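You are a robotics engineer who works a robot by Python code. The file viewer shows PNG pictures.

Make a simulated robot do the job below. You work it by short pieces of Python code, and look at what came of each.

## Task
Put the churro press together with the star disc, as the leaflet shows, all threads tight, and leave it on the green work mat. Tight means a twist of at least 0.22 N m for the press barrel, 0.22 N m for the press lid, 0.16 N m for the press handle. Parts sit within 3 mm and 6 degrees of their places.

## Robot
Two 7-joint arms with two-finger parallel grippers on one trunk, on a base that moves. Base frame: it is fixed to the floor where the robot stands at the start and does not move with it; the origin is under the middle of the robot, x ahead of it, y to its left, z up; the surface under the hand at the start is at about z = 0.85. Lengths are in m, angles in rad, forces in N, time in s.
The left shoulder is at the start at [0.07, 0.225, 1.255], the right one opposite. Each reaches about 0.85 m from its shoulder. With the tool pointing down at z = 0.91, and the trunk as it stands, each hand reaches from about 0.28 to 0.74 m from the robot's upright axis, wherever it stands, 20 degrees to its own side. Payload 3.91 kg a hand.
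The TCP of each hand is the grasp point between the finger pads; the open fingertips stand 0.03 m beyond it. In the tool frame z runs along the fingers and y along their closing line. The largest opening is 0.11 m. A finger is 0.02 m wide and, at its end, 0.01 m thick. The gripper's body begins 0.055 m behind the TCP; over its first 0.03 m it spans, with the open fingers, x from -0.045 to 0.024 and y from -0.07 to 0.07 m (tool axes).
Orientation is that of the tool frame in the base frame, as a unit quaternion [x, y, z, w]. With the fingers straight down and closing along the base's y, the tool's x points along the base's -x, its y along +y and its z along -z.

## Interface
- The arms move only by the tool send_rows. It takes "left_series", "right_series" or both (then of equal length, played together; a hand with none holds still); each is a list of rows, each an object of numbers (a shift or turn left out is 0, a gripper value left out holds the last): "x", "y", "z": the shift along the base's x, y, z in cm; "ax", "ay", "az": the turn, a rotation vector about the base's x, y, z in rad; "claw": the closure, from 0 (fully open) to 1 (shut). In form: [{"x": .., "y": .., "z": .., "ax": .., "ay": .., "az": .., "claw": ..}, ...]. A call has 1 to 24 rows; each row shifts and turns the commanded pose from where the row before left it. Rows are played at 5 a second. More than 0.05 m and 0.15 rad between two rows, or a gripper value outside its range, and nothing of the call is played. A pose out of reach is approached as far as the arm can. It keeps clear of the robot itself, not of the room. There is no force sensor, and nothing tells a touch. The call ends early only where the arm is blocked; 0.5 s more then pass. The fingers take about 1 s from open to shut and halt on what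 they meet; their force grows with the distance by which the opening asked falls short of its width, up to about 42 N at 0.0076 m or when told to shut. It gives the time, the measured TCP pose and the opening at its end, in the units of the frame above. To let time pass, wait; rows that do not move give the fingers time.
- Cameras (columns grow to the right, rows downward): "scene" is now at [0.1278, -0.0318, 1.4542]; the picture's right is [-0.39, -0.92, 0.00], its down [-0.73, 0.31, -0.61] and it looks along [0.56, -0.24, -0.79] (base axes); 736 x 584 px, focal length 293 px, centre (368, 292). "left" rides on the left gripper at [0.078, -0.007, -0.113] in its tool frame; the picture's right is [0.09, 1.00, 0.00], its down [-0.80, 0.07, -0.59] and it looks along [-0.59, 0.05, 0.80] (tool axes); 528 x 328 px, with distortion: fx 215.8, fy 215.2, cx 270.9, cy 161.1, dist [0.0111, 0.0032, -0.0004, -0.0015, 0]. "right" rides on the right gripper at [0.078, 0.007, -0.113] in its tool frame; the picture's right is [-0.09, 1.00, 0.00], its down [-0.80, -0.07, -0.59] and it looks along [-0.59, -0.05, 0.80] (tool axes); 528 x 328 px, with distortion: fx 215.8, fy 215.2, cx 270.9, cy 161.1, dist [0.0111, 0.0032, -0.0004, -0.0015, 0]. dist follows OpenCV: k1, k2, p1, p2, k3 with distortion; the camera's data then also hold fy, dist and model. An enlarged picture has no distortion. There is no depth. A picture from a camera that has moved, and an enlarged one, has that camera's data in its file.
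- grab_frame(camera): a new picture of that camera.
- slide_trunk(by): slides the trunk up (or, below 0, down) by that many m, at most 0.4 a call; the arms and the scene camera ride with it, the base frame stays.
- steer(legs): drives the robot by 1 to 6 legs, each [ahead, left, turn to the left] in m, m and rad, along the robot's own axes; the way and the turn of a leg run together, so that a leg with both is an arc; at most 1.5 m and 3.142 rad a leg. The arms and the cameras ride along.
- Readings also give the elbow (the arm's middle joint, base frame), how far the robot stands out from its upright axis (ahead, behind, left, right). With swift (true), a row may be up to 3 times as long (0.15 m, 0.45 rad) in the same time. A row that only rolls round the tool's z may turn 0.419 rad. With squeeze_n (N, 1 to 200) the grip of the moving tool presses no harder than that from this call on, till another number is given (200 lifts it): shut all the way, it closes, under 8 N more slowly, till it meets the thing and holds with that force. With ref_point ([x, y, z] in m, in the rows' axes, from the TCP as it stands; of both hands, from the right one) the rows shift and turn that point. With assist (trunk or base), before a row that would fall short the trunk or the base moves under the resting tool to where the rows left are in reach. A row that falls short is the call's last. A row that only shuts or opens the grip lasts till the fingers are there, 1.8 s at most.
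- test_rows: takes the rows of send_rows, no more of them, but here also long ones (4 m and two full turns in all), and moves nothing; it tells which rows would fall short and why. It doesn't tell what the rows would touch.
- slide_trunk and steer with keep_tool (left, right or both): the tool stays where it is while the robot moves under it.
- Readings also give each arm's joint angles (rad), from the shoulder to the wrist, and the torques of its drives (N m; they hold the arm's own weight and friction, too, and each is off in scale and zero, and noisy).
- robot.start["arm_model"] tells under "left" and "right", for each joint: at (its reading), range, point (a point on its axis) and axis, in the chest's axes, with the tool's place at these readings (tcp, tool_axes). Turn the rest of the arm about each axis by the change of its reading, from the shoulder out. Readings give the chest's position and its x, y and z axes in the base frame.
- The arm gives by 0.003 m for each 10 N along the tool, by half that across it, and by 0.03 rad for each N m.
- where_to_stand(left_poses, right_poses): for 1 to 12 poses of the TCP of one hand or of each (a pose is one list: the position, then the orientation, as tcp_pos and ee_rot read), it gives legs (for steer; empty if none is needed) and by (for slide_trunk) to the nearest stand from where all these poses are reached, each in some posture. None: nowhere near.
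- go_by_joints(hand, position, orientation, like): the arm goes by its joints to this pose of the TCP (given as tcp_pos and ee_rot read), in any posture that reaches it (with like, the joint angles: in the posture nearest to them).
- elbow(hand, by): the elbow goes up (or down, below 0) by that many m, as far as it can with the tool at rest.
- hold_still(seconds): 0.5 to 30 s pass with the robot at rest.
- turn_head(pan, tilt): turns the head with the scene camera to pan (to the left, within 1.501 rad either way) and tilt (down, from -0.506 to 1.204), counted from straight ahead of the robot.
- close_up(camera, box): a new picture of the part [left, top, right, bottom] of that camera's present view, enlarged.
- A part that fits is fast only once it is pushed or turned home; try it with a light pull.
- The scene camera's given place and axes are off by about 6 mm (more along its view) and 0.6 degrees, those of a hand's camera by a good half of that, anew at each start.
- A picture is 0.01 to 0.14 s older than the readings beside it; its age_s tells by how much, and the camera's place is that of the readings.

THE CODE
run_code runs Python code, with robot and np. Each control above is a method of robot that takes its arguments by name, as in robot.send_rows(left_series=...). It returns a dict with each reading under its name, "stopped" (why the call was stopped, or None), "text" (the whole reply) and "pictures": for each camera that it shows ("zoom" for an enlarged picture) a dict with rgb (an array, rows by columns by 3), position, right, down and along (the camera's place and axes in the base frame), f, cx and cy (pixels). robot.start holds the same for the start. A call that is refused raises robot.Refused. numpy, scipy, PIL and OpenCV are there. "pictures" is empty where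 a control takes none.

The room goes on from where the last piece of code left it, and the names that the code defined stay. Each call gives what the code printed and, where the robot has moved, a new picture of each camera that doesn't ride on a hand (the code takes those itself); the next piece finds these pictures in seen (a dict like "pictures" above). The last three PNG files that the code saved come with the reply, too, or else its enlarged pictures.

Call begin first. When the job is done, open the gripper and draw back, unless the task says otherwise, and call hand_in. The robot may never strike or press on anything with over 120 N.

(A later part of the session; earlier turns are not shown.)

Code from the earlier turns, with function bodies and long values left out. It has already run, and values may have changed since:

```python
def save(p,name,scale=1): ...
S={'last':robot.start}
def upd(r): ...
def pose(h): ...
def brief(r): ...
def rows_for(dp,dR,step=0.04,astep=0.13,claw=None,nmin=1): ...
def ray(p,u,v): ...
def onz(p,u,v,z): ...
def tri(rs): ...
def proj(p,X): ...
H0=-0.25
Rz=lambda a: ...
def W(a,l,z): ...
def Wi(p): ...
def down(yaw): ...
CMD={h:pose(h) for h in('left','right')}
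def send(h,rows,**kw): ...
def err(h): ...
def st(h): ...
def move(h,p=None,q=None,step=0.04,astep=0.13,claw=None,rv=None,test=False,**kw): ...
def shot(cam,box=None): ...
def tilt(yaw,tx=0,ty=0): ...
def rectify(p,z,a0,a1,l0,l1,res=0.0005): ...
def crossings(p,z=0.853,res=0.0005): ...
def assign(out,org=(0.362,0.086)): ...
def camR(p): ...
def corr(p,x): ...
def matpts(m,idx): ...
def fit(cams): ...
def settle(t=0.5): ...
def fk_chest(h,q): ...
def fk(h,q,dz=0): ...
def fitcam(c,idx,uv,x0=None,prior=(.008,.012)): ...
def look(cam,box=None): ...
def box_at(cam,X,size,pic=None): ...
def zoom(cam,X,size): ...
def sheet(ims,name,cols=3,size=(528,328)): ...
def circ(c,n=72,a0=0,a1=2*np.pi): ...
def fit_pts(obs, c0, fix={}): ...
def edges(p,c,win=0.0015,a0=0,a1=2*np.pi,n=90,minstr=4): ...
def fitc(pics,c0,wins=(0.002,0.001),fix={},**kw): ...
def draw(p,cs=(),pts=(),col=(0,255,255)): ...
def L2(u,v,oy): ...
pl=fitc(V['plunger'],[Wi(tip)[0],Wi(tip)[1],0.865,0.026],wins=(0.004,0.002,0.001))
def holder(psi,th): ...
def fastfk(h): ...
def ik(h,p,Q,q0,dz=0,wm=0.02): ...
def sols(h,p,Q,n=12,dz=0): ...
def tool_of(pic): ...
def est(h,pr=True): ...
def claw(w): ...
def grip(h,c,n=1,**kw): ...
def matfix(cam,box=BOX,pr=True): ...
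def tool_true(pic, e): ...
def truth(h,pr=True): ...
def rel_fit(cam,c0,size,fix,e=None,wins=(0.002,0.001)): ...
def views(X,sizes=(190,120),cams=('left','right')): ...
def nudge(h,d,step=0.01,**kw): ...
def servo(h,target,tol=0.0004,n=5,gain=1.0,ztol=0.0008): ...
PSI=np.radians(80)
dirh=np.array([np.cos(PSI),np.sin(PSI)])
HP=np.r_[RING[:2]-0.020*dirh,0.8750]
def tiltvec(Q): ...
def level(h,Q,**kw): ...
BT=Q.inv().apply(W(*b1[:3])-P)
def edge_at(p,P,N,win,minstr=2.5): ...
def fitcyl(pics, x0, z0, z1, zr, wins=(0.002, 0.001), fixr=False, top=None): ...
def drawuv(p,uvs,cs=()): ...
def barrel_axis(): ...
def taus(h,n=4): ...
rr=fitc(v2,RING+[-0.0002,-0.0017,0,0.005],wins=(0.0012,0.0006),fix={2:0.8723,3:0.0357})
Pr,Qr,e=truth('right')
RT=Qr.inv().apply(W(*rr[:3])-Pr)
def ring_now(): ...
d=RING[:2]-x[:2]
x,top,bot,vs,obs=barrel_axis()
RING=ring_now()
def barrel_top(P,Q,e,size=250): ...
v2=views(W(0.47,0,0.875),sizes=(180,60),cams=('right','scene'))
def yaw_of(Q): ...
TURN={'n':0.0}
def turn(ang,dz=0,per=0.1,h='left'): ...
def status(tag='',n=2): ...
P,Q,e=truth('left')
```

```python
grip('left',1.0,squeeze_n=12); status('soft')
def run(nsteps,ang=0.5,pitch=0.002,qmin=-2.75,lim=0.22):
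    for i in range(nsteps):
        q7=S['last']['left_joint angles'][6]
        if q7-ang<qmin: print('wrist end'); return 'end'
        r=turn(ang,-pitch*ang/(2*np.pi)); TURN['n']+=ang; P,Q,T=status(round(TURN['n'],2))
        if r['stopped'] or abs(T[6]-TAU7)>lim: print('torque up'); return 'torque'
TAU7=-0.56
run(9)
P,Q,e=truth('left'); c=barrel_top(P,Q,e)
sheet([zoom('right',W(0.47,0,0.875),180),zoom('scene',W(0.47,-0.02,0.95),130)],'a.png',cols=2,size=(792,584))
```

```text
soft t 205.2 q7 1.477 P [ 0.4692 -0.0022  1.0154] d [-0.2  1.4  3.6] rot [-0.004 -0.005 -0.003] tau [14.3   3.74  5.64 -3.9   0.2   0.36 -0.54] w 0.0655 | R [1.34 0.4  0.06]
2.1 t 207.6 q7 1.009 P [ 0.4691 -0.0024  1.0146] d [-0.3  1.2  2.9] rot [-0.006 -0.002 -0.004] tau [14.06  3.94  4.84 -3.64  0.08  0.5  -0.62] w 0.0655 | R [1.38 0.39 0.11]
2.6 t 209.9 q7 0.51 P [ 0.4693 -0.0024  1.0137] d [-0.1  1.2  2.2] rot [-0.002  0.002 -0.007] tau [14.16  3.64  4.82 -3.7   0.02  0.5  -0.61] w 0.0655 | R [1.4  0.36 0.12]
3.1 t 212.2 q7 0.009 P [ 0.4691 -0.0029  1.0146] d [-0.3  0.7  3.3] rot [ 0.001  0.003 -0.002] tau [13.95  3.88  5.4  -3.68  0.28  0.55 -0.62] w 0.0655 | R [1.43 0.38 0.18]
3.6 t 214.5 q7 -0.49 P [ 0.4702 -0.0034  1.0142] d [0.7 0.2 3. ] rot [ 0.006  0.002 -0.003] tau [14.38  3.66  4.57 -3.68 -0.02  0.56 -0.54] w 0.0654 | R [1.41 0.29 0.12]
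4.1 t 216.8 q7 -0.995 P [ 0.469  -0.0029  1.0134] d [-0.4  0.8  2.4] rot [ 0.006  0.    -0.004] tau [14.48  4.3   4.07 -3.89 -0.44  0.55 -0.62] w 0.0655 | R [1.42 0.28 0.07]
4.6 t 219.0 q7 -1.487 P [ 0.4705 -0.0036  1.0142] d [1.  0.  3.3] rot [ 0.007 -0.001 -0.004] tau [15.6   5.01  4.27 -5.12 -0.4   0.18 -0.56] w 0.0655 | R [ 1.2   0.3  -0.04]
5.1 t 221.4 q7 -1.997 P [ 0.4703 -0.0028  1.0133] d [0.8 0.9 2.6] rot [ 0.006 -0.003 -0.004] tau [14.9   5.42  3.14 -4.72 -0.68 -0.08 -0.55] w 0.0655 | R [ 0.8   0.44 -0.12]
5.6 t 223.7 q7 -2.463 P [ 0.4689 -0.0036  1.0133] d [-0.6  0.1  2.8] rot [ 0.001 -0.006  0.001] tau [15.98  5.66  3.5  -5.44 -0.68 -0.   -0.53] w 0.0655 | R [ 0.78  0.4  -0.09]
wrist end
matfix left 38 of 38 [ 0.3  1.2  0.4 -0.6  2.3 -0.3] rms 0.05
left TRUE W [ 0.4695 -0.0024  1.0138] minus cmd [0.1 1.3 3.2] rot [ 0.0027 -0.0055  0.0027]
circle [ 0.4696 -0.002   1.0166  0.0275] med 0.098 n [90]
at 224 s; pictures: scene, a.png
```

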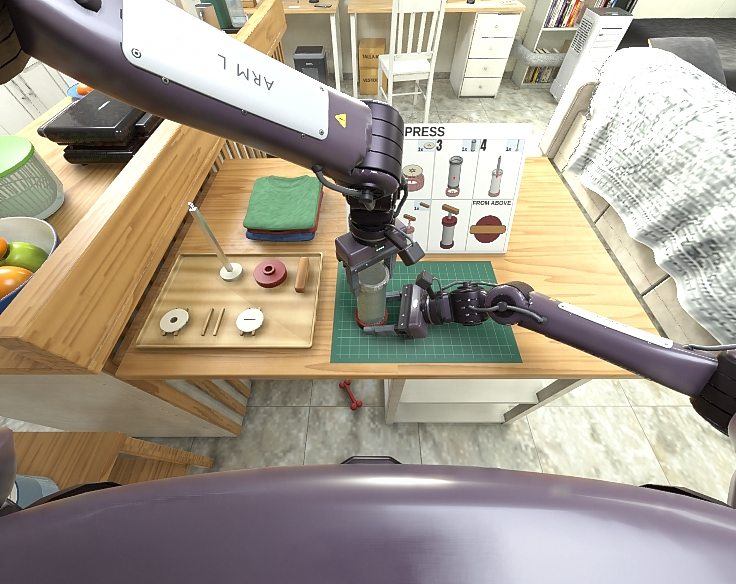

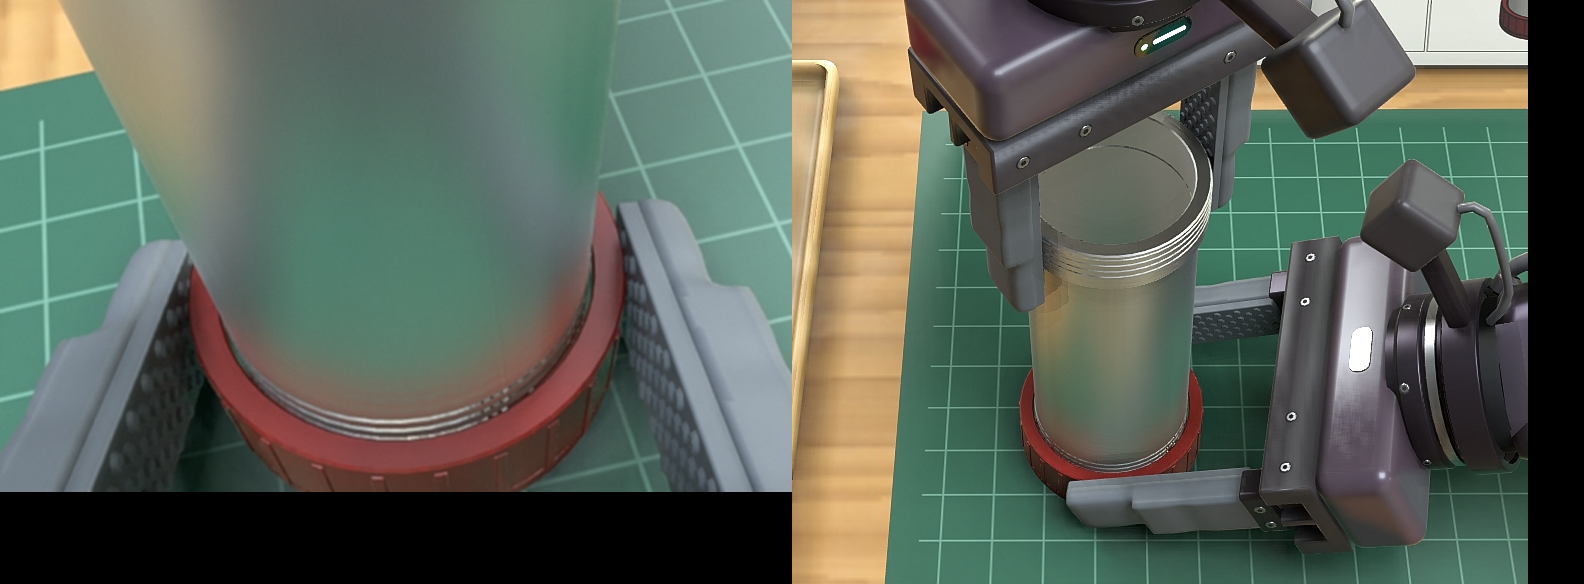

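```python
def rewind(wopen,sq,qtarget=2.75,press=0.0012,axis=None):
    nudge('left',[0,0,press]); grip('left',claw(wopen))
    for _ in range(2):
        q7=S['last']['left_joint angles'][6]
        if qtarget-q7>0.25: turn(-(qtarget-q7),per=0.14)
    settle()
    if axis is not None:
        P,Q,e=truth('left',False); d=np.array(axis())[:2]-Wi(P)[:2]; print('  recentre mm',(d*1000).round(1))
        if np.linalg.norm(d)>0.0006 and np.linalg.norm(d)<0.004: nudge('left',[d[0],d[1],0])
    grip('left',1.0,squeeze_n=sq); nudge('left',[0,0,-press]); status('regrip')
rewind(0.080,12,axis=ring_now)
res_=run(11,pitch=0.003)
P,Q,e=truth('left'); BT=np.array([0,0.0004,-0.003]); c=barrel_top(P,Q,e)
sheet([zoom('right',W(0.47,0,0.875),180),zoom('scene',W(0.47,-0.02,0.95),130)],'a.png',cols=2,size=(792,584))
```

```text
recentre mm [1.5 0.6]
regrip t 237.4 q7 2.522 P [ 0.4698 -0.0035  1.0132] d [-1.1 -0.4  2.7] rot [ 0.001 -0.007 -0.001] tau [15.    2.95  5.78 -3.1  -0.11  0.14 -0.54] w 0.065 | R [ 0.83  0.65 -0.09]
6.1 t 239.8 q7 2.051 P [ 0.4707 -0.0027  1.0144] d [-0.2  0.3  4.1] rot [-0.001  0.001  0.003] tau [16.09  3.81  6.   -4.41  0.08 -0.6  -0.6 ] w 0.065 | R [ 0.6   0.78 -0.24]
6.6 t 242.1 q7 1.595 P [ 0.4709 -0.0027  1.0136] d [0.  0.3 3.5] rot [-0.004  0.002  0.002] tau [16.76  3.66  6.05 -4.6  -0.22 -0.24 -0.52] w 0.065 | R [ 0.66  0.71 -0.16]
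7.1 t 244.4 q7 1.141 P [ 0.4708 -0.0025  1.014 ] d [-0.1  0.5  4.2] rot [-0.005  0.004  0.004] tau [16.46  3.92  5.23 -5.45 -0.27 -0.22 -0.57] w 0.065 | R [ 0.61  0.64 -0.16]
7.6 t 246.7 q7 0.691 P [ 0.4716 -0.002   1.0126] d [0.8 1.1 3. ] rot [-0.001  0.006  0.003] tau [16.34  5.43  4.72 -5.8  -0.2  -0.36 -0.52] w 0.0649 | R [ 0.56  0.64 -0.2 ]
8.1 t 249.7 q7 0.225 P [ 0.4701 -0.0007  1.015 ] d [-0.8  2.4  5.7] rot [-0.002  0.008  0.004] tau [18.2   5.93  5.5  -5.8  -0.5   0.1  -0.62] w 0.0649 | R [ 0.55  0.02 -0.01]
8.6 t 252.0 q7 -0.251 P [ 0.4696 -0.0024  1.0141] d [-1.3  0.7  5. ] rot [0.005 0.01  0.003] tau [17.52  5.72  5.04 -5.7  -0.38  0.24 -0.51] w 0.0649 | R [0.71 0.07 0.04]
9.1 t 254.4 q7 -0.761 P [ 0.4702 -0.0008  1.0127] d [-0.7  2.3  3.9] rot [0.004 0.004 0.001] tau [17.97  6.18  5.27 -6.2  -0.48 -0.   -0.5 ] w 0.0649 | R [ 0.52  0.14 -0.09]
9.6 t 256.7 q7 -1.265 P [ 0.4709 -0.0022  1.0134] d [0.  0.8 4.8] rot [ 0.005 -0.001  0.003] tau [18.21  5.92  5.59 -6.48 -0.32  0.12 -0.58] w 0.0649 | R [ 0.48  0.02 -0.08]
10.1 t 259.2 q7 -1.761 P [ 0.4705 -0.0019  1.0124] d [-0.4  1.2  4. ] rot [ 0.006 -0.003  0.002] tau [18.02  6.13  4.95 -6.46 -0.5   0.09 -0.53] w 0.0649 | R [ 0.46  0.02 -0.08]
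10.6 t 261.6 q7 -2.264 P [ 0.4702 -0.0004  1.0126] d [-0.7  2.7  4.4] rot [ 0.003 -0.006  0.004] tau [17.78  5.78  5.18 -5.9  -0.49  0.16 -0.56] w 0.0649 | R [ 0.62  0.02 -0.04]
wrist end
matfix left 40 of 40 [-0.   0.4 -1.1  0.8  0.7  0.7] rms 0.06
left TRUE W [ 0.4699 -0.0007  1.0136] minus cmd [-1.   2.4  5.4] rot [ 0.0031 -0.005   0.0043]
circle [ 0.4694 -0.0009  1.0152  0.0275] med 0.092 n [90]
at 262 s; pictures: scene, a.png
```

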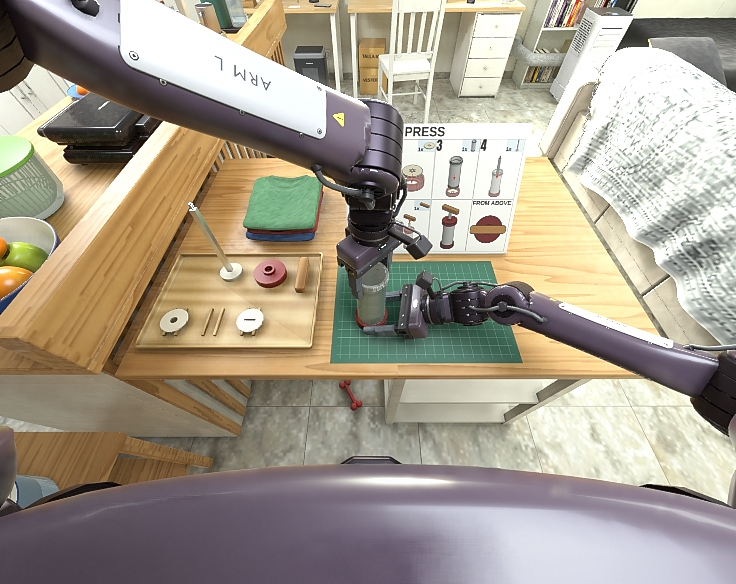

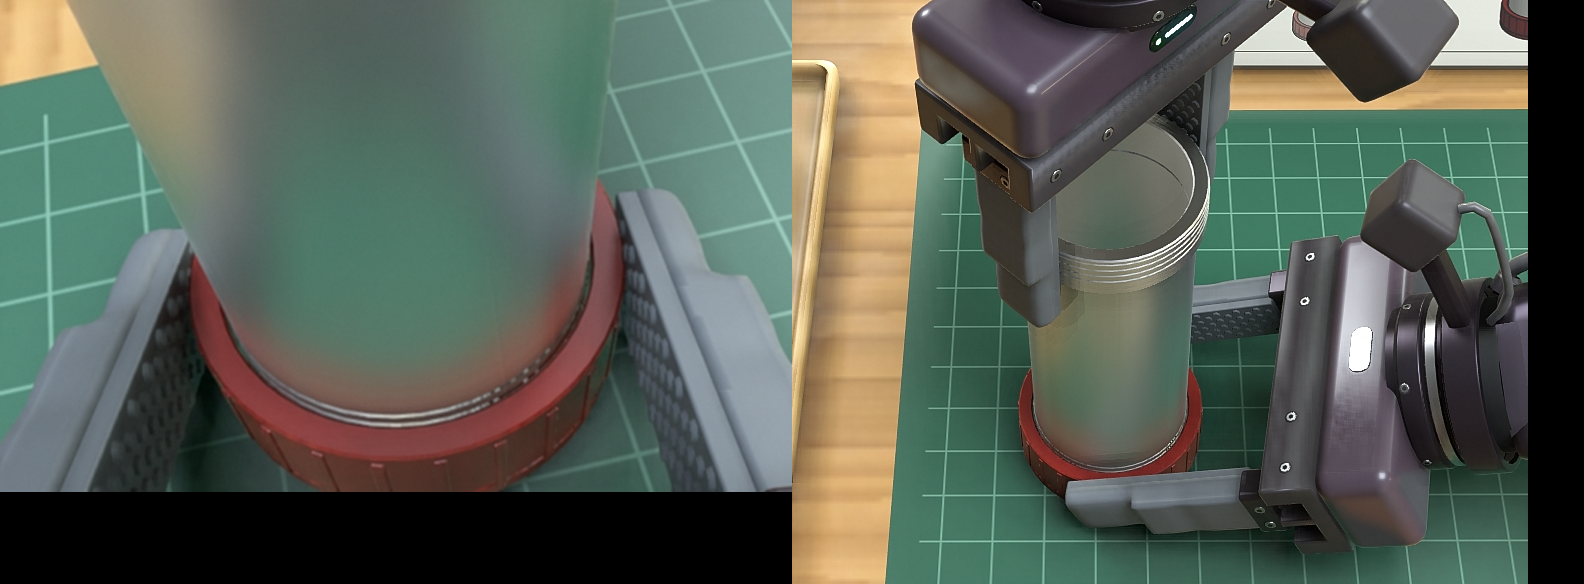

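```python
def depth():
    P,Q,e=truth('left',False); c=barrel_top(P,Q,e); rn=ring_now(); print('ring',rn[:3],'barrel top',c[:3],'top above ring rim mm',round((c[2]-rn[2])*1000,1),'turned',TURN['n'],'chest',S['last']['chest position']); return c,rn
c,rn=depth(); truth('right')
nudge('left',[0,0,-0.002]); status('down'); c,rn=depth()
```

```text
circle [ 0.4695 -0.0009  1.0152  0.0275] med 0.076 n [90]
ring [ 0.47   -0.0016  0.8734] barrel top [ 0.4695 -0.0009  1.0152] top above ring rim mm 141.7 turned 10.6 chest [-0.0098, -0.1511, 1.2495]
matfix right 33 of 33 [-0.6  0.4  1.4  2.5  0.1  0.8] rms 0.04
right TRUE W [ 0.467  -0.0207  0.8762] minus cmd [0.7 1.5 1.4] rot [ 0.0021 -0.0017  0.0024]
down t 263.0 q7 -2.262 P [ 0.4693 -0.0013  1.0115] d [-1.6  1.8  5.3] rot [ 0.005 -0.006  0.002] tau [16.38  5.3   4.94 -5.28 -0.38  0.33 -0.52] w 0.0649 | R [0.92 0.16 0.01]
circle [ 0.469  -0.0014  1.0143  0.0275] med 0.065 n [90]
ring [ 0.4698 -0.0019  0.8725] barrel top [ 0.469  -0.0014  1.0143] top above ring rim mm 141.8 turned 10.6 chest [-0.0099, -0.1511, 1.2495]
at 263 s; pictures: scene, 693_zoom.png, 696_zoom.png, 697_zoom.png
```

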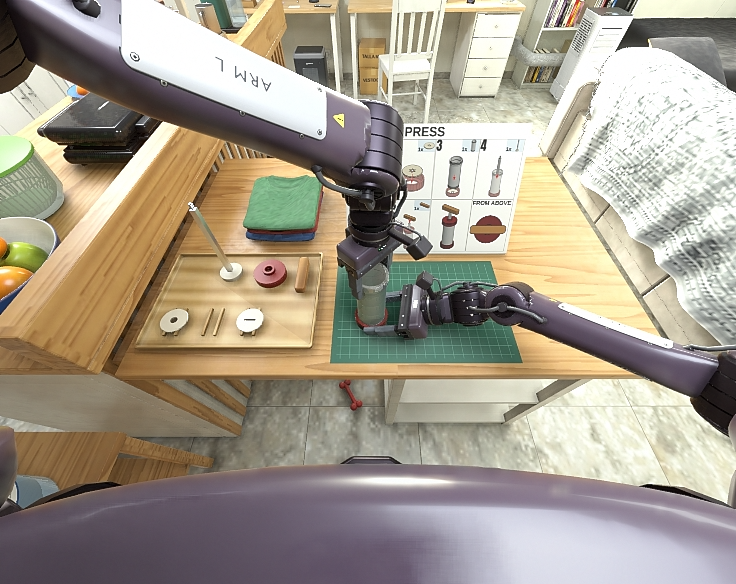

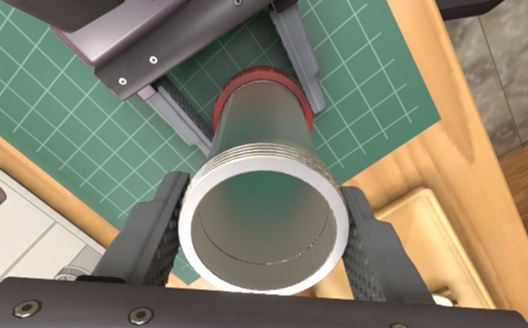

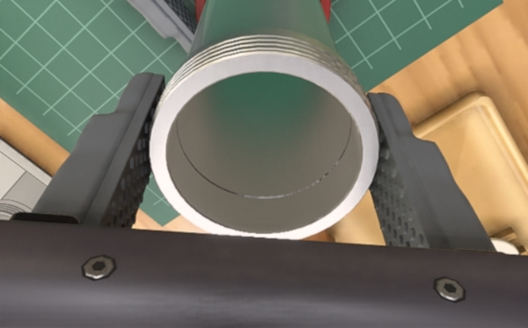

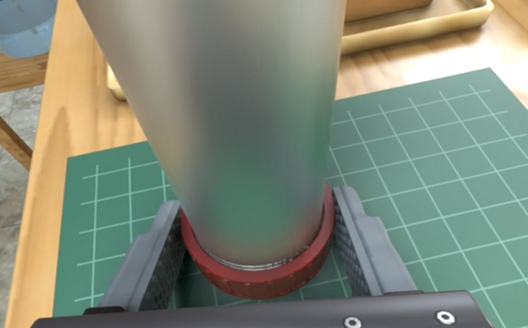

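```python
rewind(0.080,12,press=0.0008,axis=ring_now); nudge('left',[0,0,-0.001])
res_=run(11,pitch=0.003,qmin=-2.85); depth()
sheet([zoom('right',W(0.47,0,0.875),180),zoom('scene',W(0.47,-0.02,0.95),130)],'a.png',cols=2,size=(792,584))
```

```text
recentre mm [-0.8 -0.6]
regrip t 276.8 q7 2.548 P [ 0.4684 -0.002   1.0132] d [-1.6  1.7  7. ] rot [ 0.002 -0.002  0.002] tau [15.95  3.2   5.88 -3.48 -0.14 -0.15 -0.58] w 0.0653 | R [ 0.9   0.59 -0.1 ]
11.1 t 279.9 q7 2.079 P [ 0.4698 -0.0011  1.0114] d [-0.2  2.6  6.5] rot [-0.     0.001  0.003] tau [14.92  2.83  5.54 -3.79  0.26 -0.27 -0.62] w 0.0653 | R [ 0.84  0.79 -0.16]
11.6 t 282.4 q7 1.618 P [ 0.469  -0.0025  1.012 ] d [-1.   1.2  7.3] rot [-0.003  0.002  0.001] tau [14.8   3.57  5.16 -4.01 -0.1  -0.32 -0.58] w 0.0653 | R [ 1.02  0.95 -0.18]
12.1 t 284.7 q7 1.171 P [ 0.4715 -0.002   1.0107] d [1.4 1.7 6.3] rot [-0.001  0.002  0.003] tau [15.52  3.49  6.08 -4.56  0.5  -0.33 -0.56] w 0.0653 | R [ 0.94  0.74 -0.1 ]
12.6 t 287.0 q7 0.716 P [ 0.4704 -0.0023  1.0118] d [0.4 1.4 7.6] rot [-0.004  0.005  0.008] tau [14.66  3.87  4.96 -3.78 -0.12  0.31 -0.54] w 0.0653 | R [ 1.08  0.57 -0.08]
13.1 t 289.3 q7 0.241 P [ 0.4702 -0.0026  1.0103] d [0.1 1.1 6.4] rot [ 0.002  0.009 -0.001] tau [14.4   4.48  4.6  -4.43 -0.13  0.14 -0.55] w 0.0653 | R [ 1.14  0.51 -0.07]
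13.6 t 291.6 q7 -0.241 P [ 0.4709 -0.0032  1.0102] d [0.8 0.5 6.5] rot [0.005 0.004 0.004] tau [14.2   3.94  4.3  -3.62 -0.14  0.4  -0.54] w 0.0653 | R [1.18 0.36 0.  ]
14.1 t 293.9 q7 -0.749 P [ 0.4693 -0.0023  1.0103] d [-0.8  1.4  6.8] rot [0.005 0.001 0.004] tau [15.35  4.13  5.02 -4.39 -0.08  0.54 -0.6 ] w 0.0653 | R [1.16 0.18 0.04]
14.6 t 296.1 q7 -1.246 P [ 0.4698 -0.0021  1.0105] d [-0.3  1.6  7.3] rot [ 0.007 -0.002  0.   ] tau [15.37  5.36  4.03 -4.65 -0.57  0.24 -0.59] w 0.0653 | R [ 0.92  0.3  -0.04]
15.1 t 298.5 q7 -1.758 P [ 0.4694 -0.0031  1.0093] d [-0.6  0.6  6.3] rot [ 0.009 -0.001  0.001] tau [16.94  4.88  5.5  -5.31 -0.16  0.54 -0.53] w 0.0653 | R [ 1.04  0.14 -0.09]
15.6 t 301.1 q7 -2.232 P [ 0.4691 -0.0033  1.0104] d [-1.   0.4  7.7] rot [ 0.002 -0.003 -0.002] tau [16.94  6.04  4.64 -5.55 -0.46  0.16 -0.57] w 0.0653 | R [ 0.82  0.26 -0.06]
16.1 t 304.0 q7 -2.697 P [ 0.4672 -0.002   1.01  ] d [-2.9  1.7  7.5] rot [ 0.002 -0.004 -0.001] tau [17.23  5.58  5.02 -5.81 -0.25  0.31 -0.59] w 0.0653 | R [0.78 0.04 0.01]
circle [ 0.469  -0.0019  1.012   0.0275] med 0.128 n [90]
ring [ 0.4701 -0.0022  0.8729] barrel top [ 0.469  -0.0019  1.012 ] top above ring rim mm 139.1 turned 16.1 chest [-0.0078, -0.1514, 1.2507]
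at 304 s; pictures: scene, a.png
```

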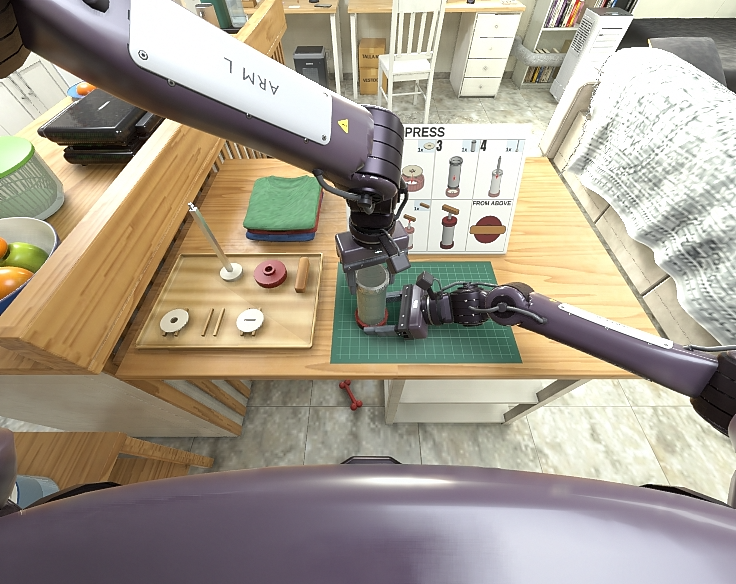

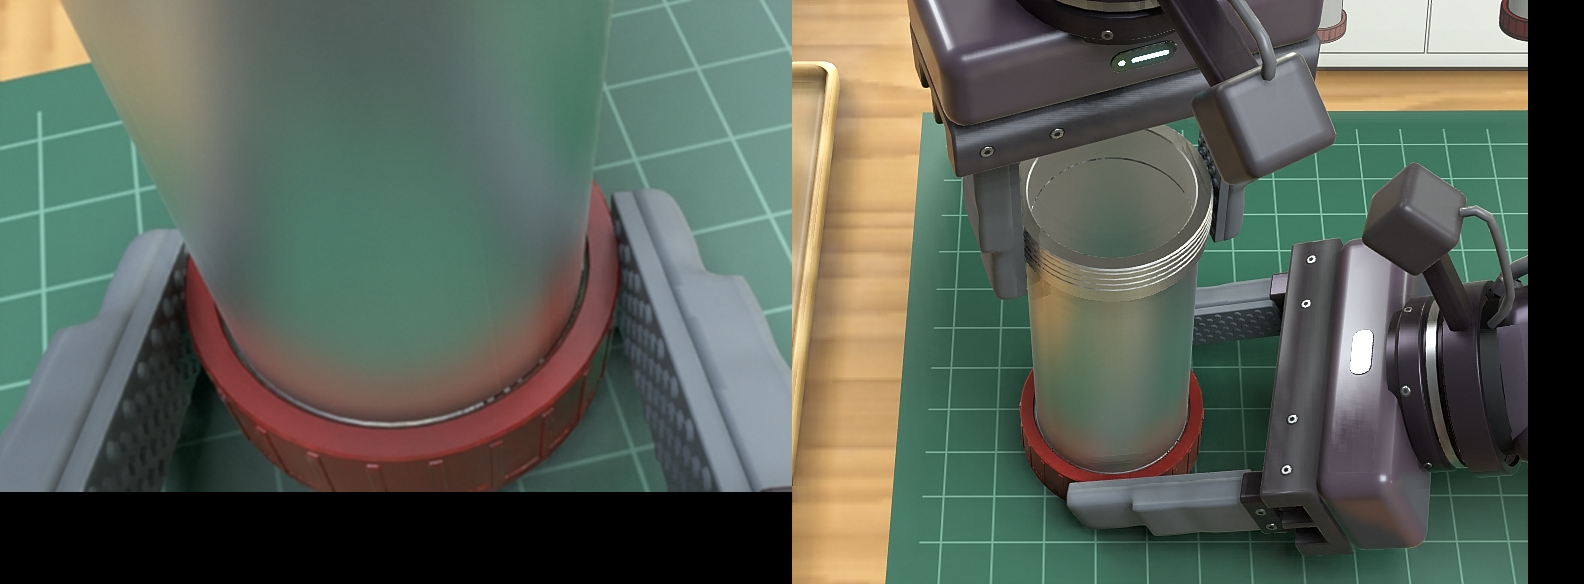

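```python
rewind(0.080,12,press=0.0008,axis=ring_now); nudge('left',[0,0,-0.001])
res_=run(14,ang=0.35,pitch=0.003,qmin=-2.5,lim=0.16); depth()
sheet([zoom('right',W(0.47,0,0.875),180),zoom('scene',W(0.47,-0.02,0.95),130)],'a.png',cols=2,size=(792,584))
```

```text
recentre mm [0.2 0.1]
regrip t 318.9 q7 2.733 P [ 0.4698 -0.0026  1.0113] d [-0.3  1.1  8.8] rot [-0.002 -0.004 -0.001] tau [16.49  2.33  6.62 -3.11 -0.01 -0.2  -0.56] w 0.0648 | R [ 0.8   0.65 -0.12]
16.45 t 321.5 q7 2.407 P [ 0.4706 -0.0025  1.0105] d [0.5 1.2 9.2] rot [-0.004 -0.001  0.002] tau [16.02  3.5   5.22 -3.33 -0.6  -0.34 -0.6 ] w 0.0648 | R [ 0.83  0.74 -0.15]
16.8 t 323.7 q7 2.08 P [ 0.4686 -0.0024  1.0094] d [-1.5  1.3  8.2] rot [ 0.001 -0.003  0.001] tau [15.84  2.28  7.1  -3.16  0.18  0.46 -0.56] w 0.0648 | R [ 1.23  0.32 -0.03]
17.15 t 326.0 q7 1.756 P [ 0.4695 -0.0025  1.0088] d [-0.6  1.2  7.8] rot [-0.001 -0.    -0.002] tau [15.56  3.34  6.1  -3.66 -0.05  0.15 -0.57] w 0.0648 | R [ 1.16  0.48 -0.04]
17.5 t 328.1 q7 1.436 P [ 0.4706 -0.0011  1.0109] d [ 0.5  2.6 10.1] rot [-0.007  0.002  0.001] tau [15.18  4.09  5.42 -3.64 -0.1  -0.07 -0.57] w 0.0648 | R [ 1.12  0.62 -0.12]
17.85 t 330.4 q7 1.112 P [ 0.4701 -0.0019  1.009 ] d [0.  1.8 8.3] rot [-0.004  0.005  0.001] tau [16.39  3.83  6.11 -4.63 -0.11 -0.01 -0.5 ] w 0.0648 | R [ 1.08  0.46 -0.09]
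18.2 t 332.4 q7 0.803 P [ 0.4704 -0.0011  1.0099] d [0.3 2.7 9.4] rot [-0.001  0.007  0.006] tau [15.31  4.5   4.73 -4.2  -0.27 -0.02 -0.52] w 0.0649 | R [ 1.06  0.52 -0.14]
18.55 t 334.6 q7 0.496 P [ 0.469  -0.0018  1.0098] d [-1.1  1.9  9.5] rot [-0.001  0.006  0.003] tau [15.84  4.32  4.93 -4.7  -0.3   0.16 -0.69] w 0.0645 | R [ 1.12  0.4  -0.08]
18.9 t 336.7 q7 0.171 P [ 0.4708 -0.0019  1.0095] d [0.7 1.8 9.3] rot [0.    0.009 0.019] tau [15.89  4.82  4.76 -4.79 -0.16  0.04 -0.93] w 0.0644 | R [ 0.72  0.59 -0.22]
torque up
circle [ 0.475  -0.0012  1.0186  0.0275] med 0.267 n [82]
ring [ 0.4705 -0.0022  0.8724] barrel top [ 0.475  -0.0012  1.0186] top above ring rim mm 146.3 turned 18.900000000000013 chest [-0.0094, -0.151, 1.2507]
at 337 s; pictures: scene, a.png
```

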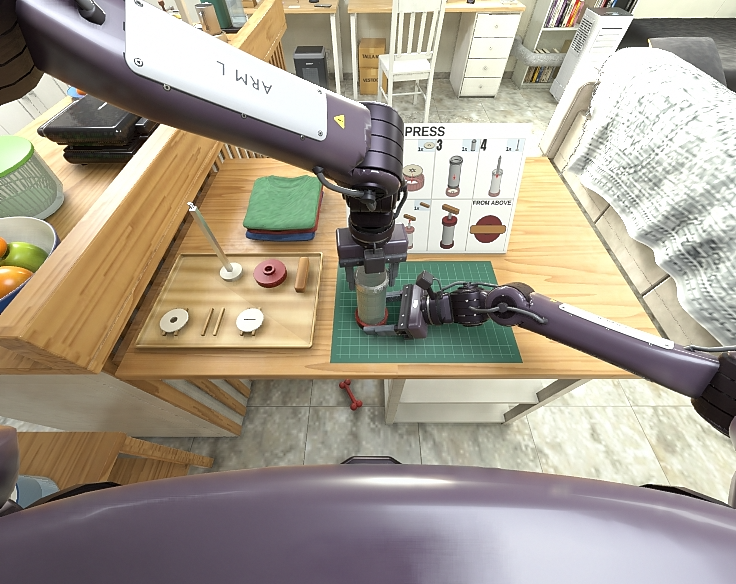

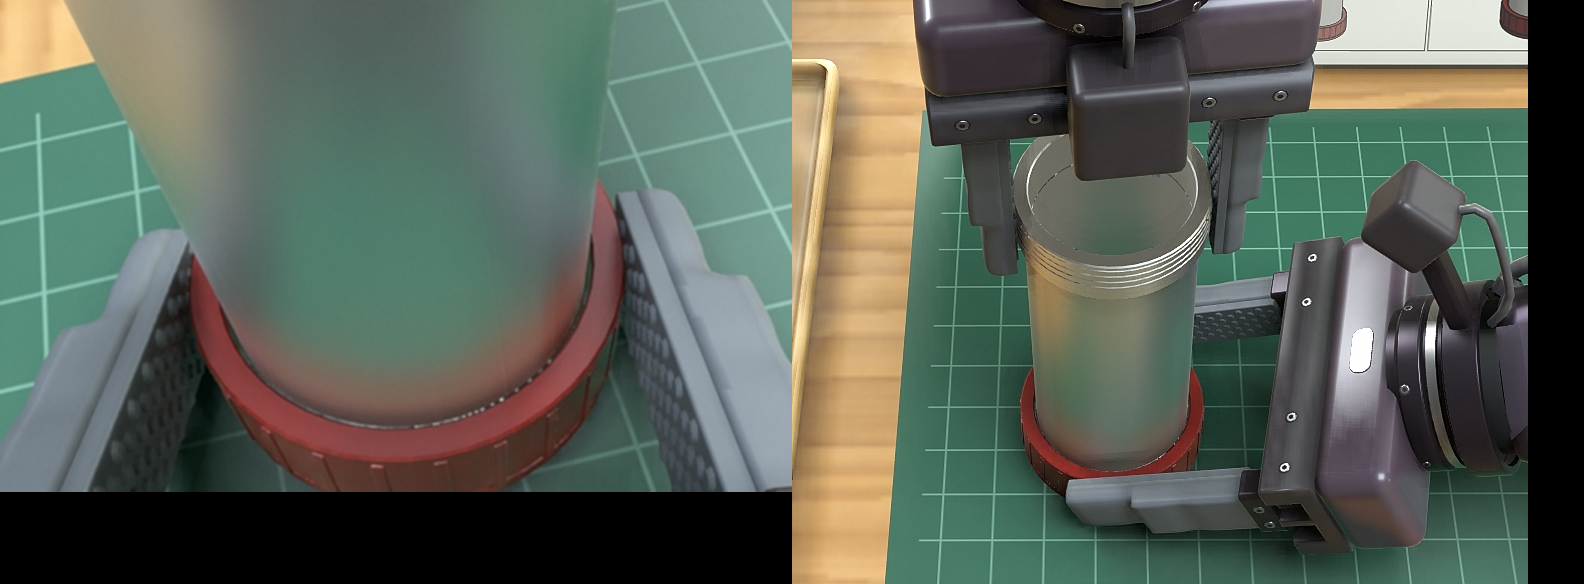

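```python
status('hold',n=5)
turn(0.08,per=0.03); TURN['n']+=0.08; status('+0.08',n=5)
P,Q,e=truth('left'); z=corr(zoom('left',P,250),e); c=fitc([z],[0.4705,-0.002,1.0100,0.0275],fix={3:0.0275},wins=(0.001,0.0006)); rn=ring_now(); print(c[2]-rn[2])
sheet([draw(z,[c]),zoom('right',W(0.47,0,0.875),180)],'a.png',cols=2,size=(792,492))
```

```text
hold t 339.2 q7 0.171 P [ 0.4708 -0.0019  1.0095] d [0.7 1.8 9.4] rot [0.    0.009 0.019] tau [15.91  4.72  4.71 -4.8  -0.18  0.03 -0.91] w 0.0644 | R [ 0.7   0.6  -0.22]
+0.08 t 342.8 q7 0.101 P [ 0.4687 -0.0018  1.01  ] d [-1.3  1.9  9.8] rot [0.001 0.003 0.015] tau [15.49  4.28  5.13 -4.41 -0.02  0.23 -0.94] w 0.065 | R [ 0.81  0.47 -0.15]
matfix left 32 of 33 [ 0.2 -0.8 -0.5  0.9  0.2 -0.1] rms 0.05
left TRUE W [ 0.4698 -0.0019  1.0099] minus cmd [-0.2  1.8  9.7] rot [0.0008 0.0018 0.0155]
circle [ 0.4706 -0.0024  1.0095  0.0275] med 0.222 n [90]
0.13701246102900377
at 343 s; pictures: scene, a.png
```

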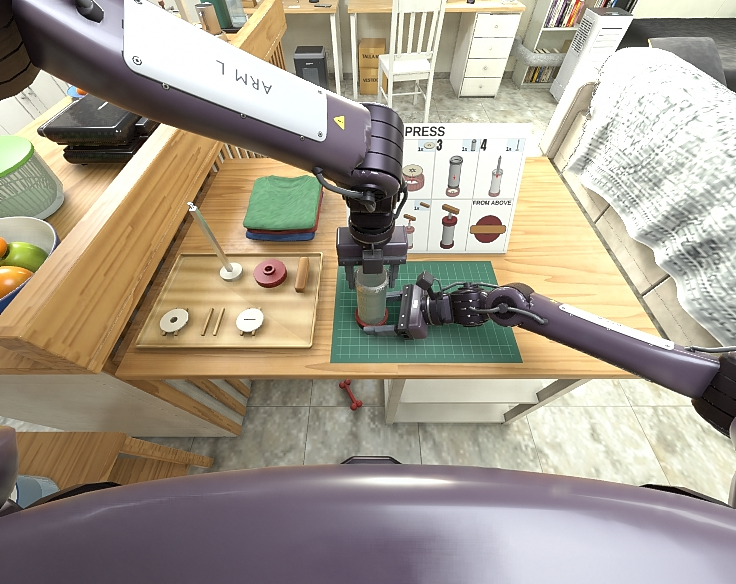

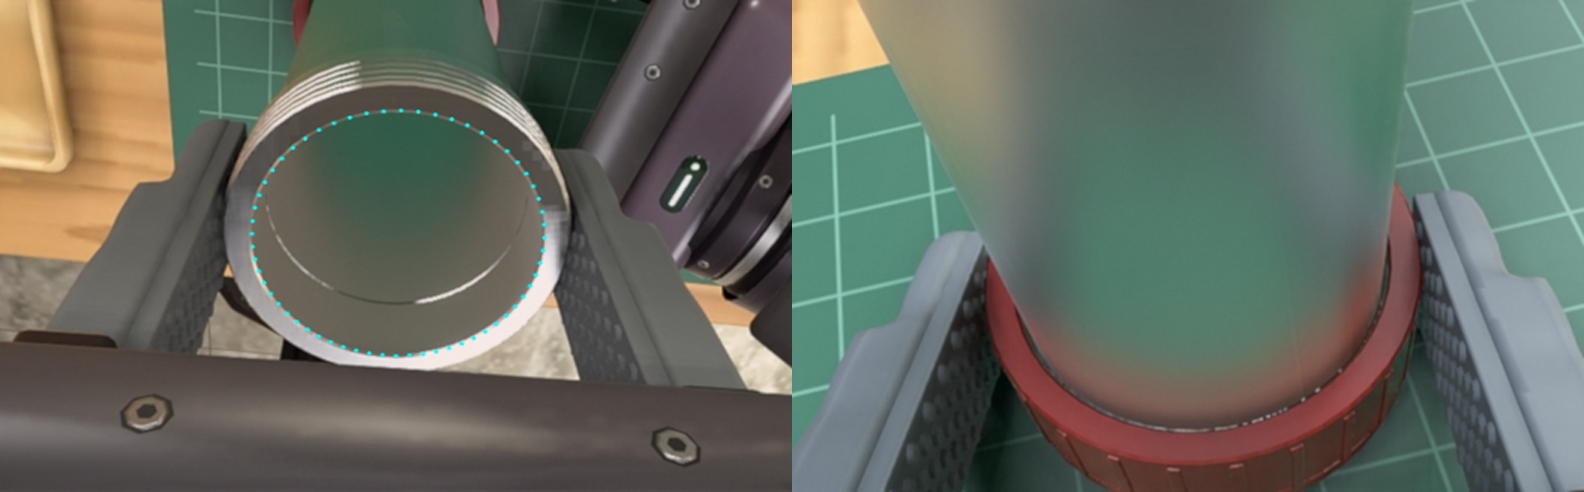

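```python
grip('left',1.0,squeeze_n=17); status('17N',n=3)
for i in range(3):
    turn(0.04,per=0.02); TURN['n']+=0.04; P,Q,T=status('+0.04',n=4)
    if T[6]-TAU7<-0.5: break
```

```text
17N t 345.0 q7 0.099 P [ 0.4707 -0.0026  1.0097] d [0.6 1.1 9.5] rot [0.002 0.008 0.017] tau [15.86  4.68  4.93 -4.74 -0.01  0.06 -0.86] w 0.065 | R [ 0.88  0.48 -0.18]
+0.04 t 347.9 q7 0.063 P [ 0.47   -0.0038  1.0091] d [-0.1 -0.   8.9] rot [0.003 0.009 0.017] tau [16.2   4.66  4.78 -4.6  -0.04 -0.08 -1.12] w 0.0651 | R [ 0.68  0.7  -0.3 ]
at 348 s; pictures: scene
```

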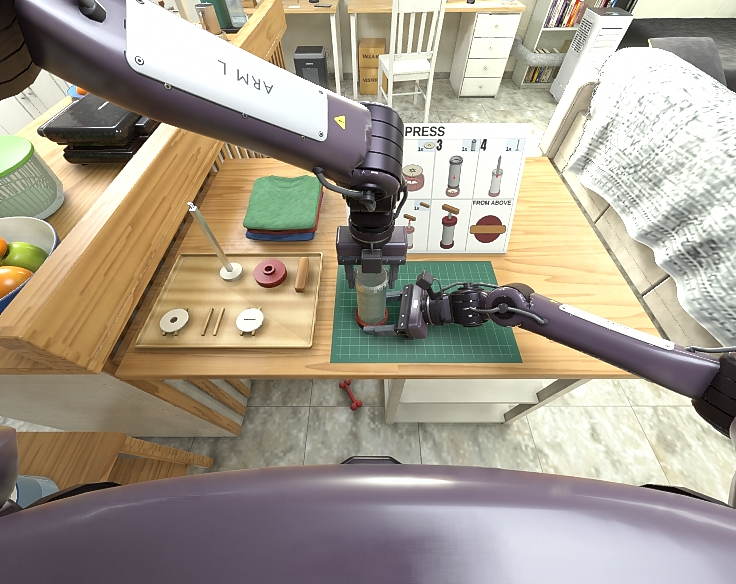

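```python
grip('left',claw(0.082)); status('open')
def rebase(h,Qwant=None):
    P,Q=est(h,False); Pr,Qr=pose(h); CMD[h]=(0.7*P+0.3*Pr,Q)
rebase('left')
nudge('left',[0,0,0.06],step=0.02); move('left',W(0.47,0.0,1.14)); 
move('left',W(0.52,0.25,1.15),down(-np.pi/2)); grip('left',claw(0.04)); move('left',W(0.598,0.347,1.135),step=0.03); settle(); est('left'); st('left')
BAR=ring_now()[:2]
grip('right',claw(0.10)); settle(); rebase('right')
move('right',W(*(HP+np.r_[-0.05*dirh,0.04])),step=0.015)
HQ0=holder(PSI,0.0); HP2=np.r_[BAR-0.008*dirh,0.960]
move('right',W(*(HP2+np.r_[-0.05*dirh,0.0])),HQ0,step=0.02); settle(); est('right'); st('right')
sheet([look('left'),look('right'),zoom('left',W(0.598,0.347,0.97),200),zoom('scene',W(0.47,-0.02,0.95),130)],'a.png',cols=2,size=(792,492))
```

```text
open t 349.7 q7 0.047 P [ 0.4693 -0.0024  1.0103] d [-0.8  1.3 10.1] rot [ 0.001  0.007 -0.001] tau [15.53  4.96  4.53 -5.43 -0.14 -0.11 -0.55] w 0.082 | R [ 1.    0.57 -0.12]
left cam-tcp W [0.5969 0.3478 1.1354] minus cmd mm [-1.1  0.8  0.4] read minus cmd [-0.2  0.2 -0.5] rot [ 0.004  -0.0015 -0.0014] w 0.0399
left t 360.8 W [0.5978 0.3472 1.1345] err mm [-0.2  0.2 -0.5] rot [ 0.005 -0.004 -0.001] w 0.0399 
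   q [2.278, 0.471, -2.574, 1.112, -1.306, 0.813, 0.435] tau [18.08, -2.16, 3.65, -6.1, -0.12, -0.16, -0.49] elb [0.29  0.351 1.415]
right cam-tcp W [ 0.4588 -0.0604  0.9613] minus cmd mm [-1.4 -1.8  1.3] read minus cmd [-2.4 -3.   1.5] rot [-0.0007 -0.0044  0.0018] w 0.0998
right t 365.3 W [ 0.4579 -0.0615  0.9615] err mm [-3.1 -2.3  1.5] rot [-0.003 -0.003  0.003] w 0.0998 
   q [0.557, 0.986, -1.131, 1.752, -0.178, 0.707, -2.36] tau [11.12, 5.35, 8.06, 4.81, 1.22, 0.76, -0.11] elb [ 0.168 -0.464  1.102]
at 365 s; pictures: scene, a.png
```

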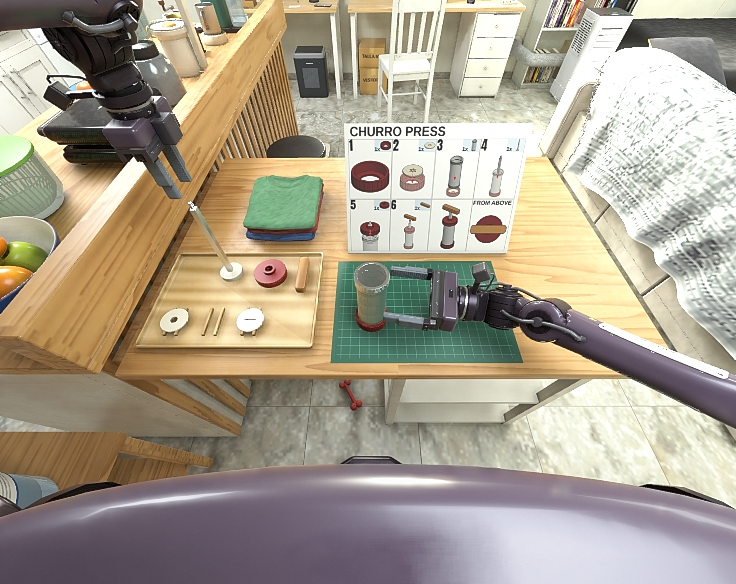

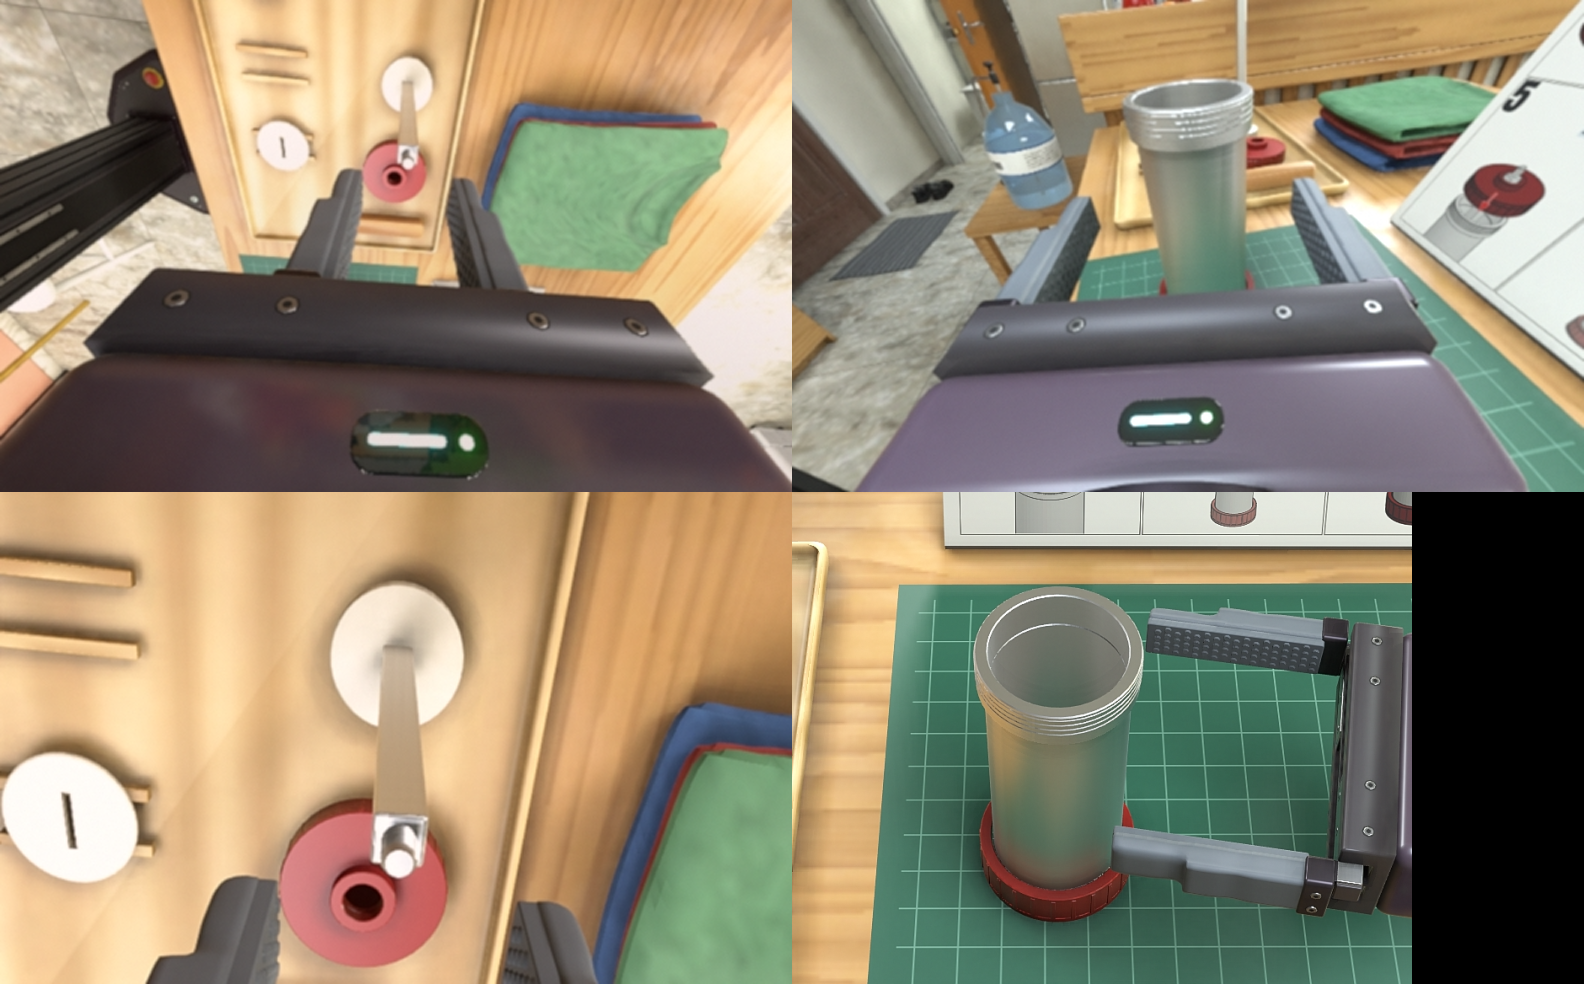

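```python
vs=views(W(0.47,0,1.005),sizes=(130,70),cams=('right','scene'))
bo=fitc(vs,[0.470,-0.002,1.009,0.0325],wins=(0.002,0.001,0.0006)); bi=fitc(vs,bo-[0,0,0,0.005],wins=(0.001,0.0006))
P,Q=est('left',False); level('left',Q); nudge('left',[0,0,-0.03],step=0.015); settle(); P,Q=est('left')
pz=zoom('left',W(0.598,0.347,0.869),88); pl2=fitc([pz],pl,fix={2:0.8694})
z=zoom('left',W(0.598,0.347,1.06),88); ZR=z
sheet([draw(v,[bo,bi]) for v in vs]+[draw(pz,[pl2]),draw(z,[],[W(pl2[0],pl2[1],1.059),W(pl2[0],pl2[1],1.073)])],'a.png',cols=2,size=(792,492))
```

```text
matfix right 15 of 15 [-0.  -0.8  0.1  1.5  0.1  0.1] rms 0.05
matfix scene 107 of 107 [-0.2 -0.2  0.  -0.2  0.3 -0.2] rms 0.09
circle [ 0.4705 -0.0014  1.0084  0.0329] med 0.193 n [90, 90]
circle [ 0.4705 -0.0012  1.0086  0.0278] med 0.171 n [89, 90]
  level by [-0.0061  0.0024  0.    ]
left cam-tcp W [0.5985 0.3469 1.1052] minus cmd mm [ 0.5 -0.1  0.2] read minus cmd [ 0.7  0.1 -1.5] rot [ 0.0005 -0.0028 -0.001 ] w 0.0399
circle [0.5991 0.3473 0.8694 0.0265] med 0.051 n [81]
at 367 s; pictures: scene, a.png
```

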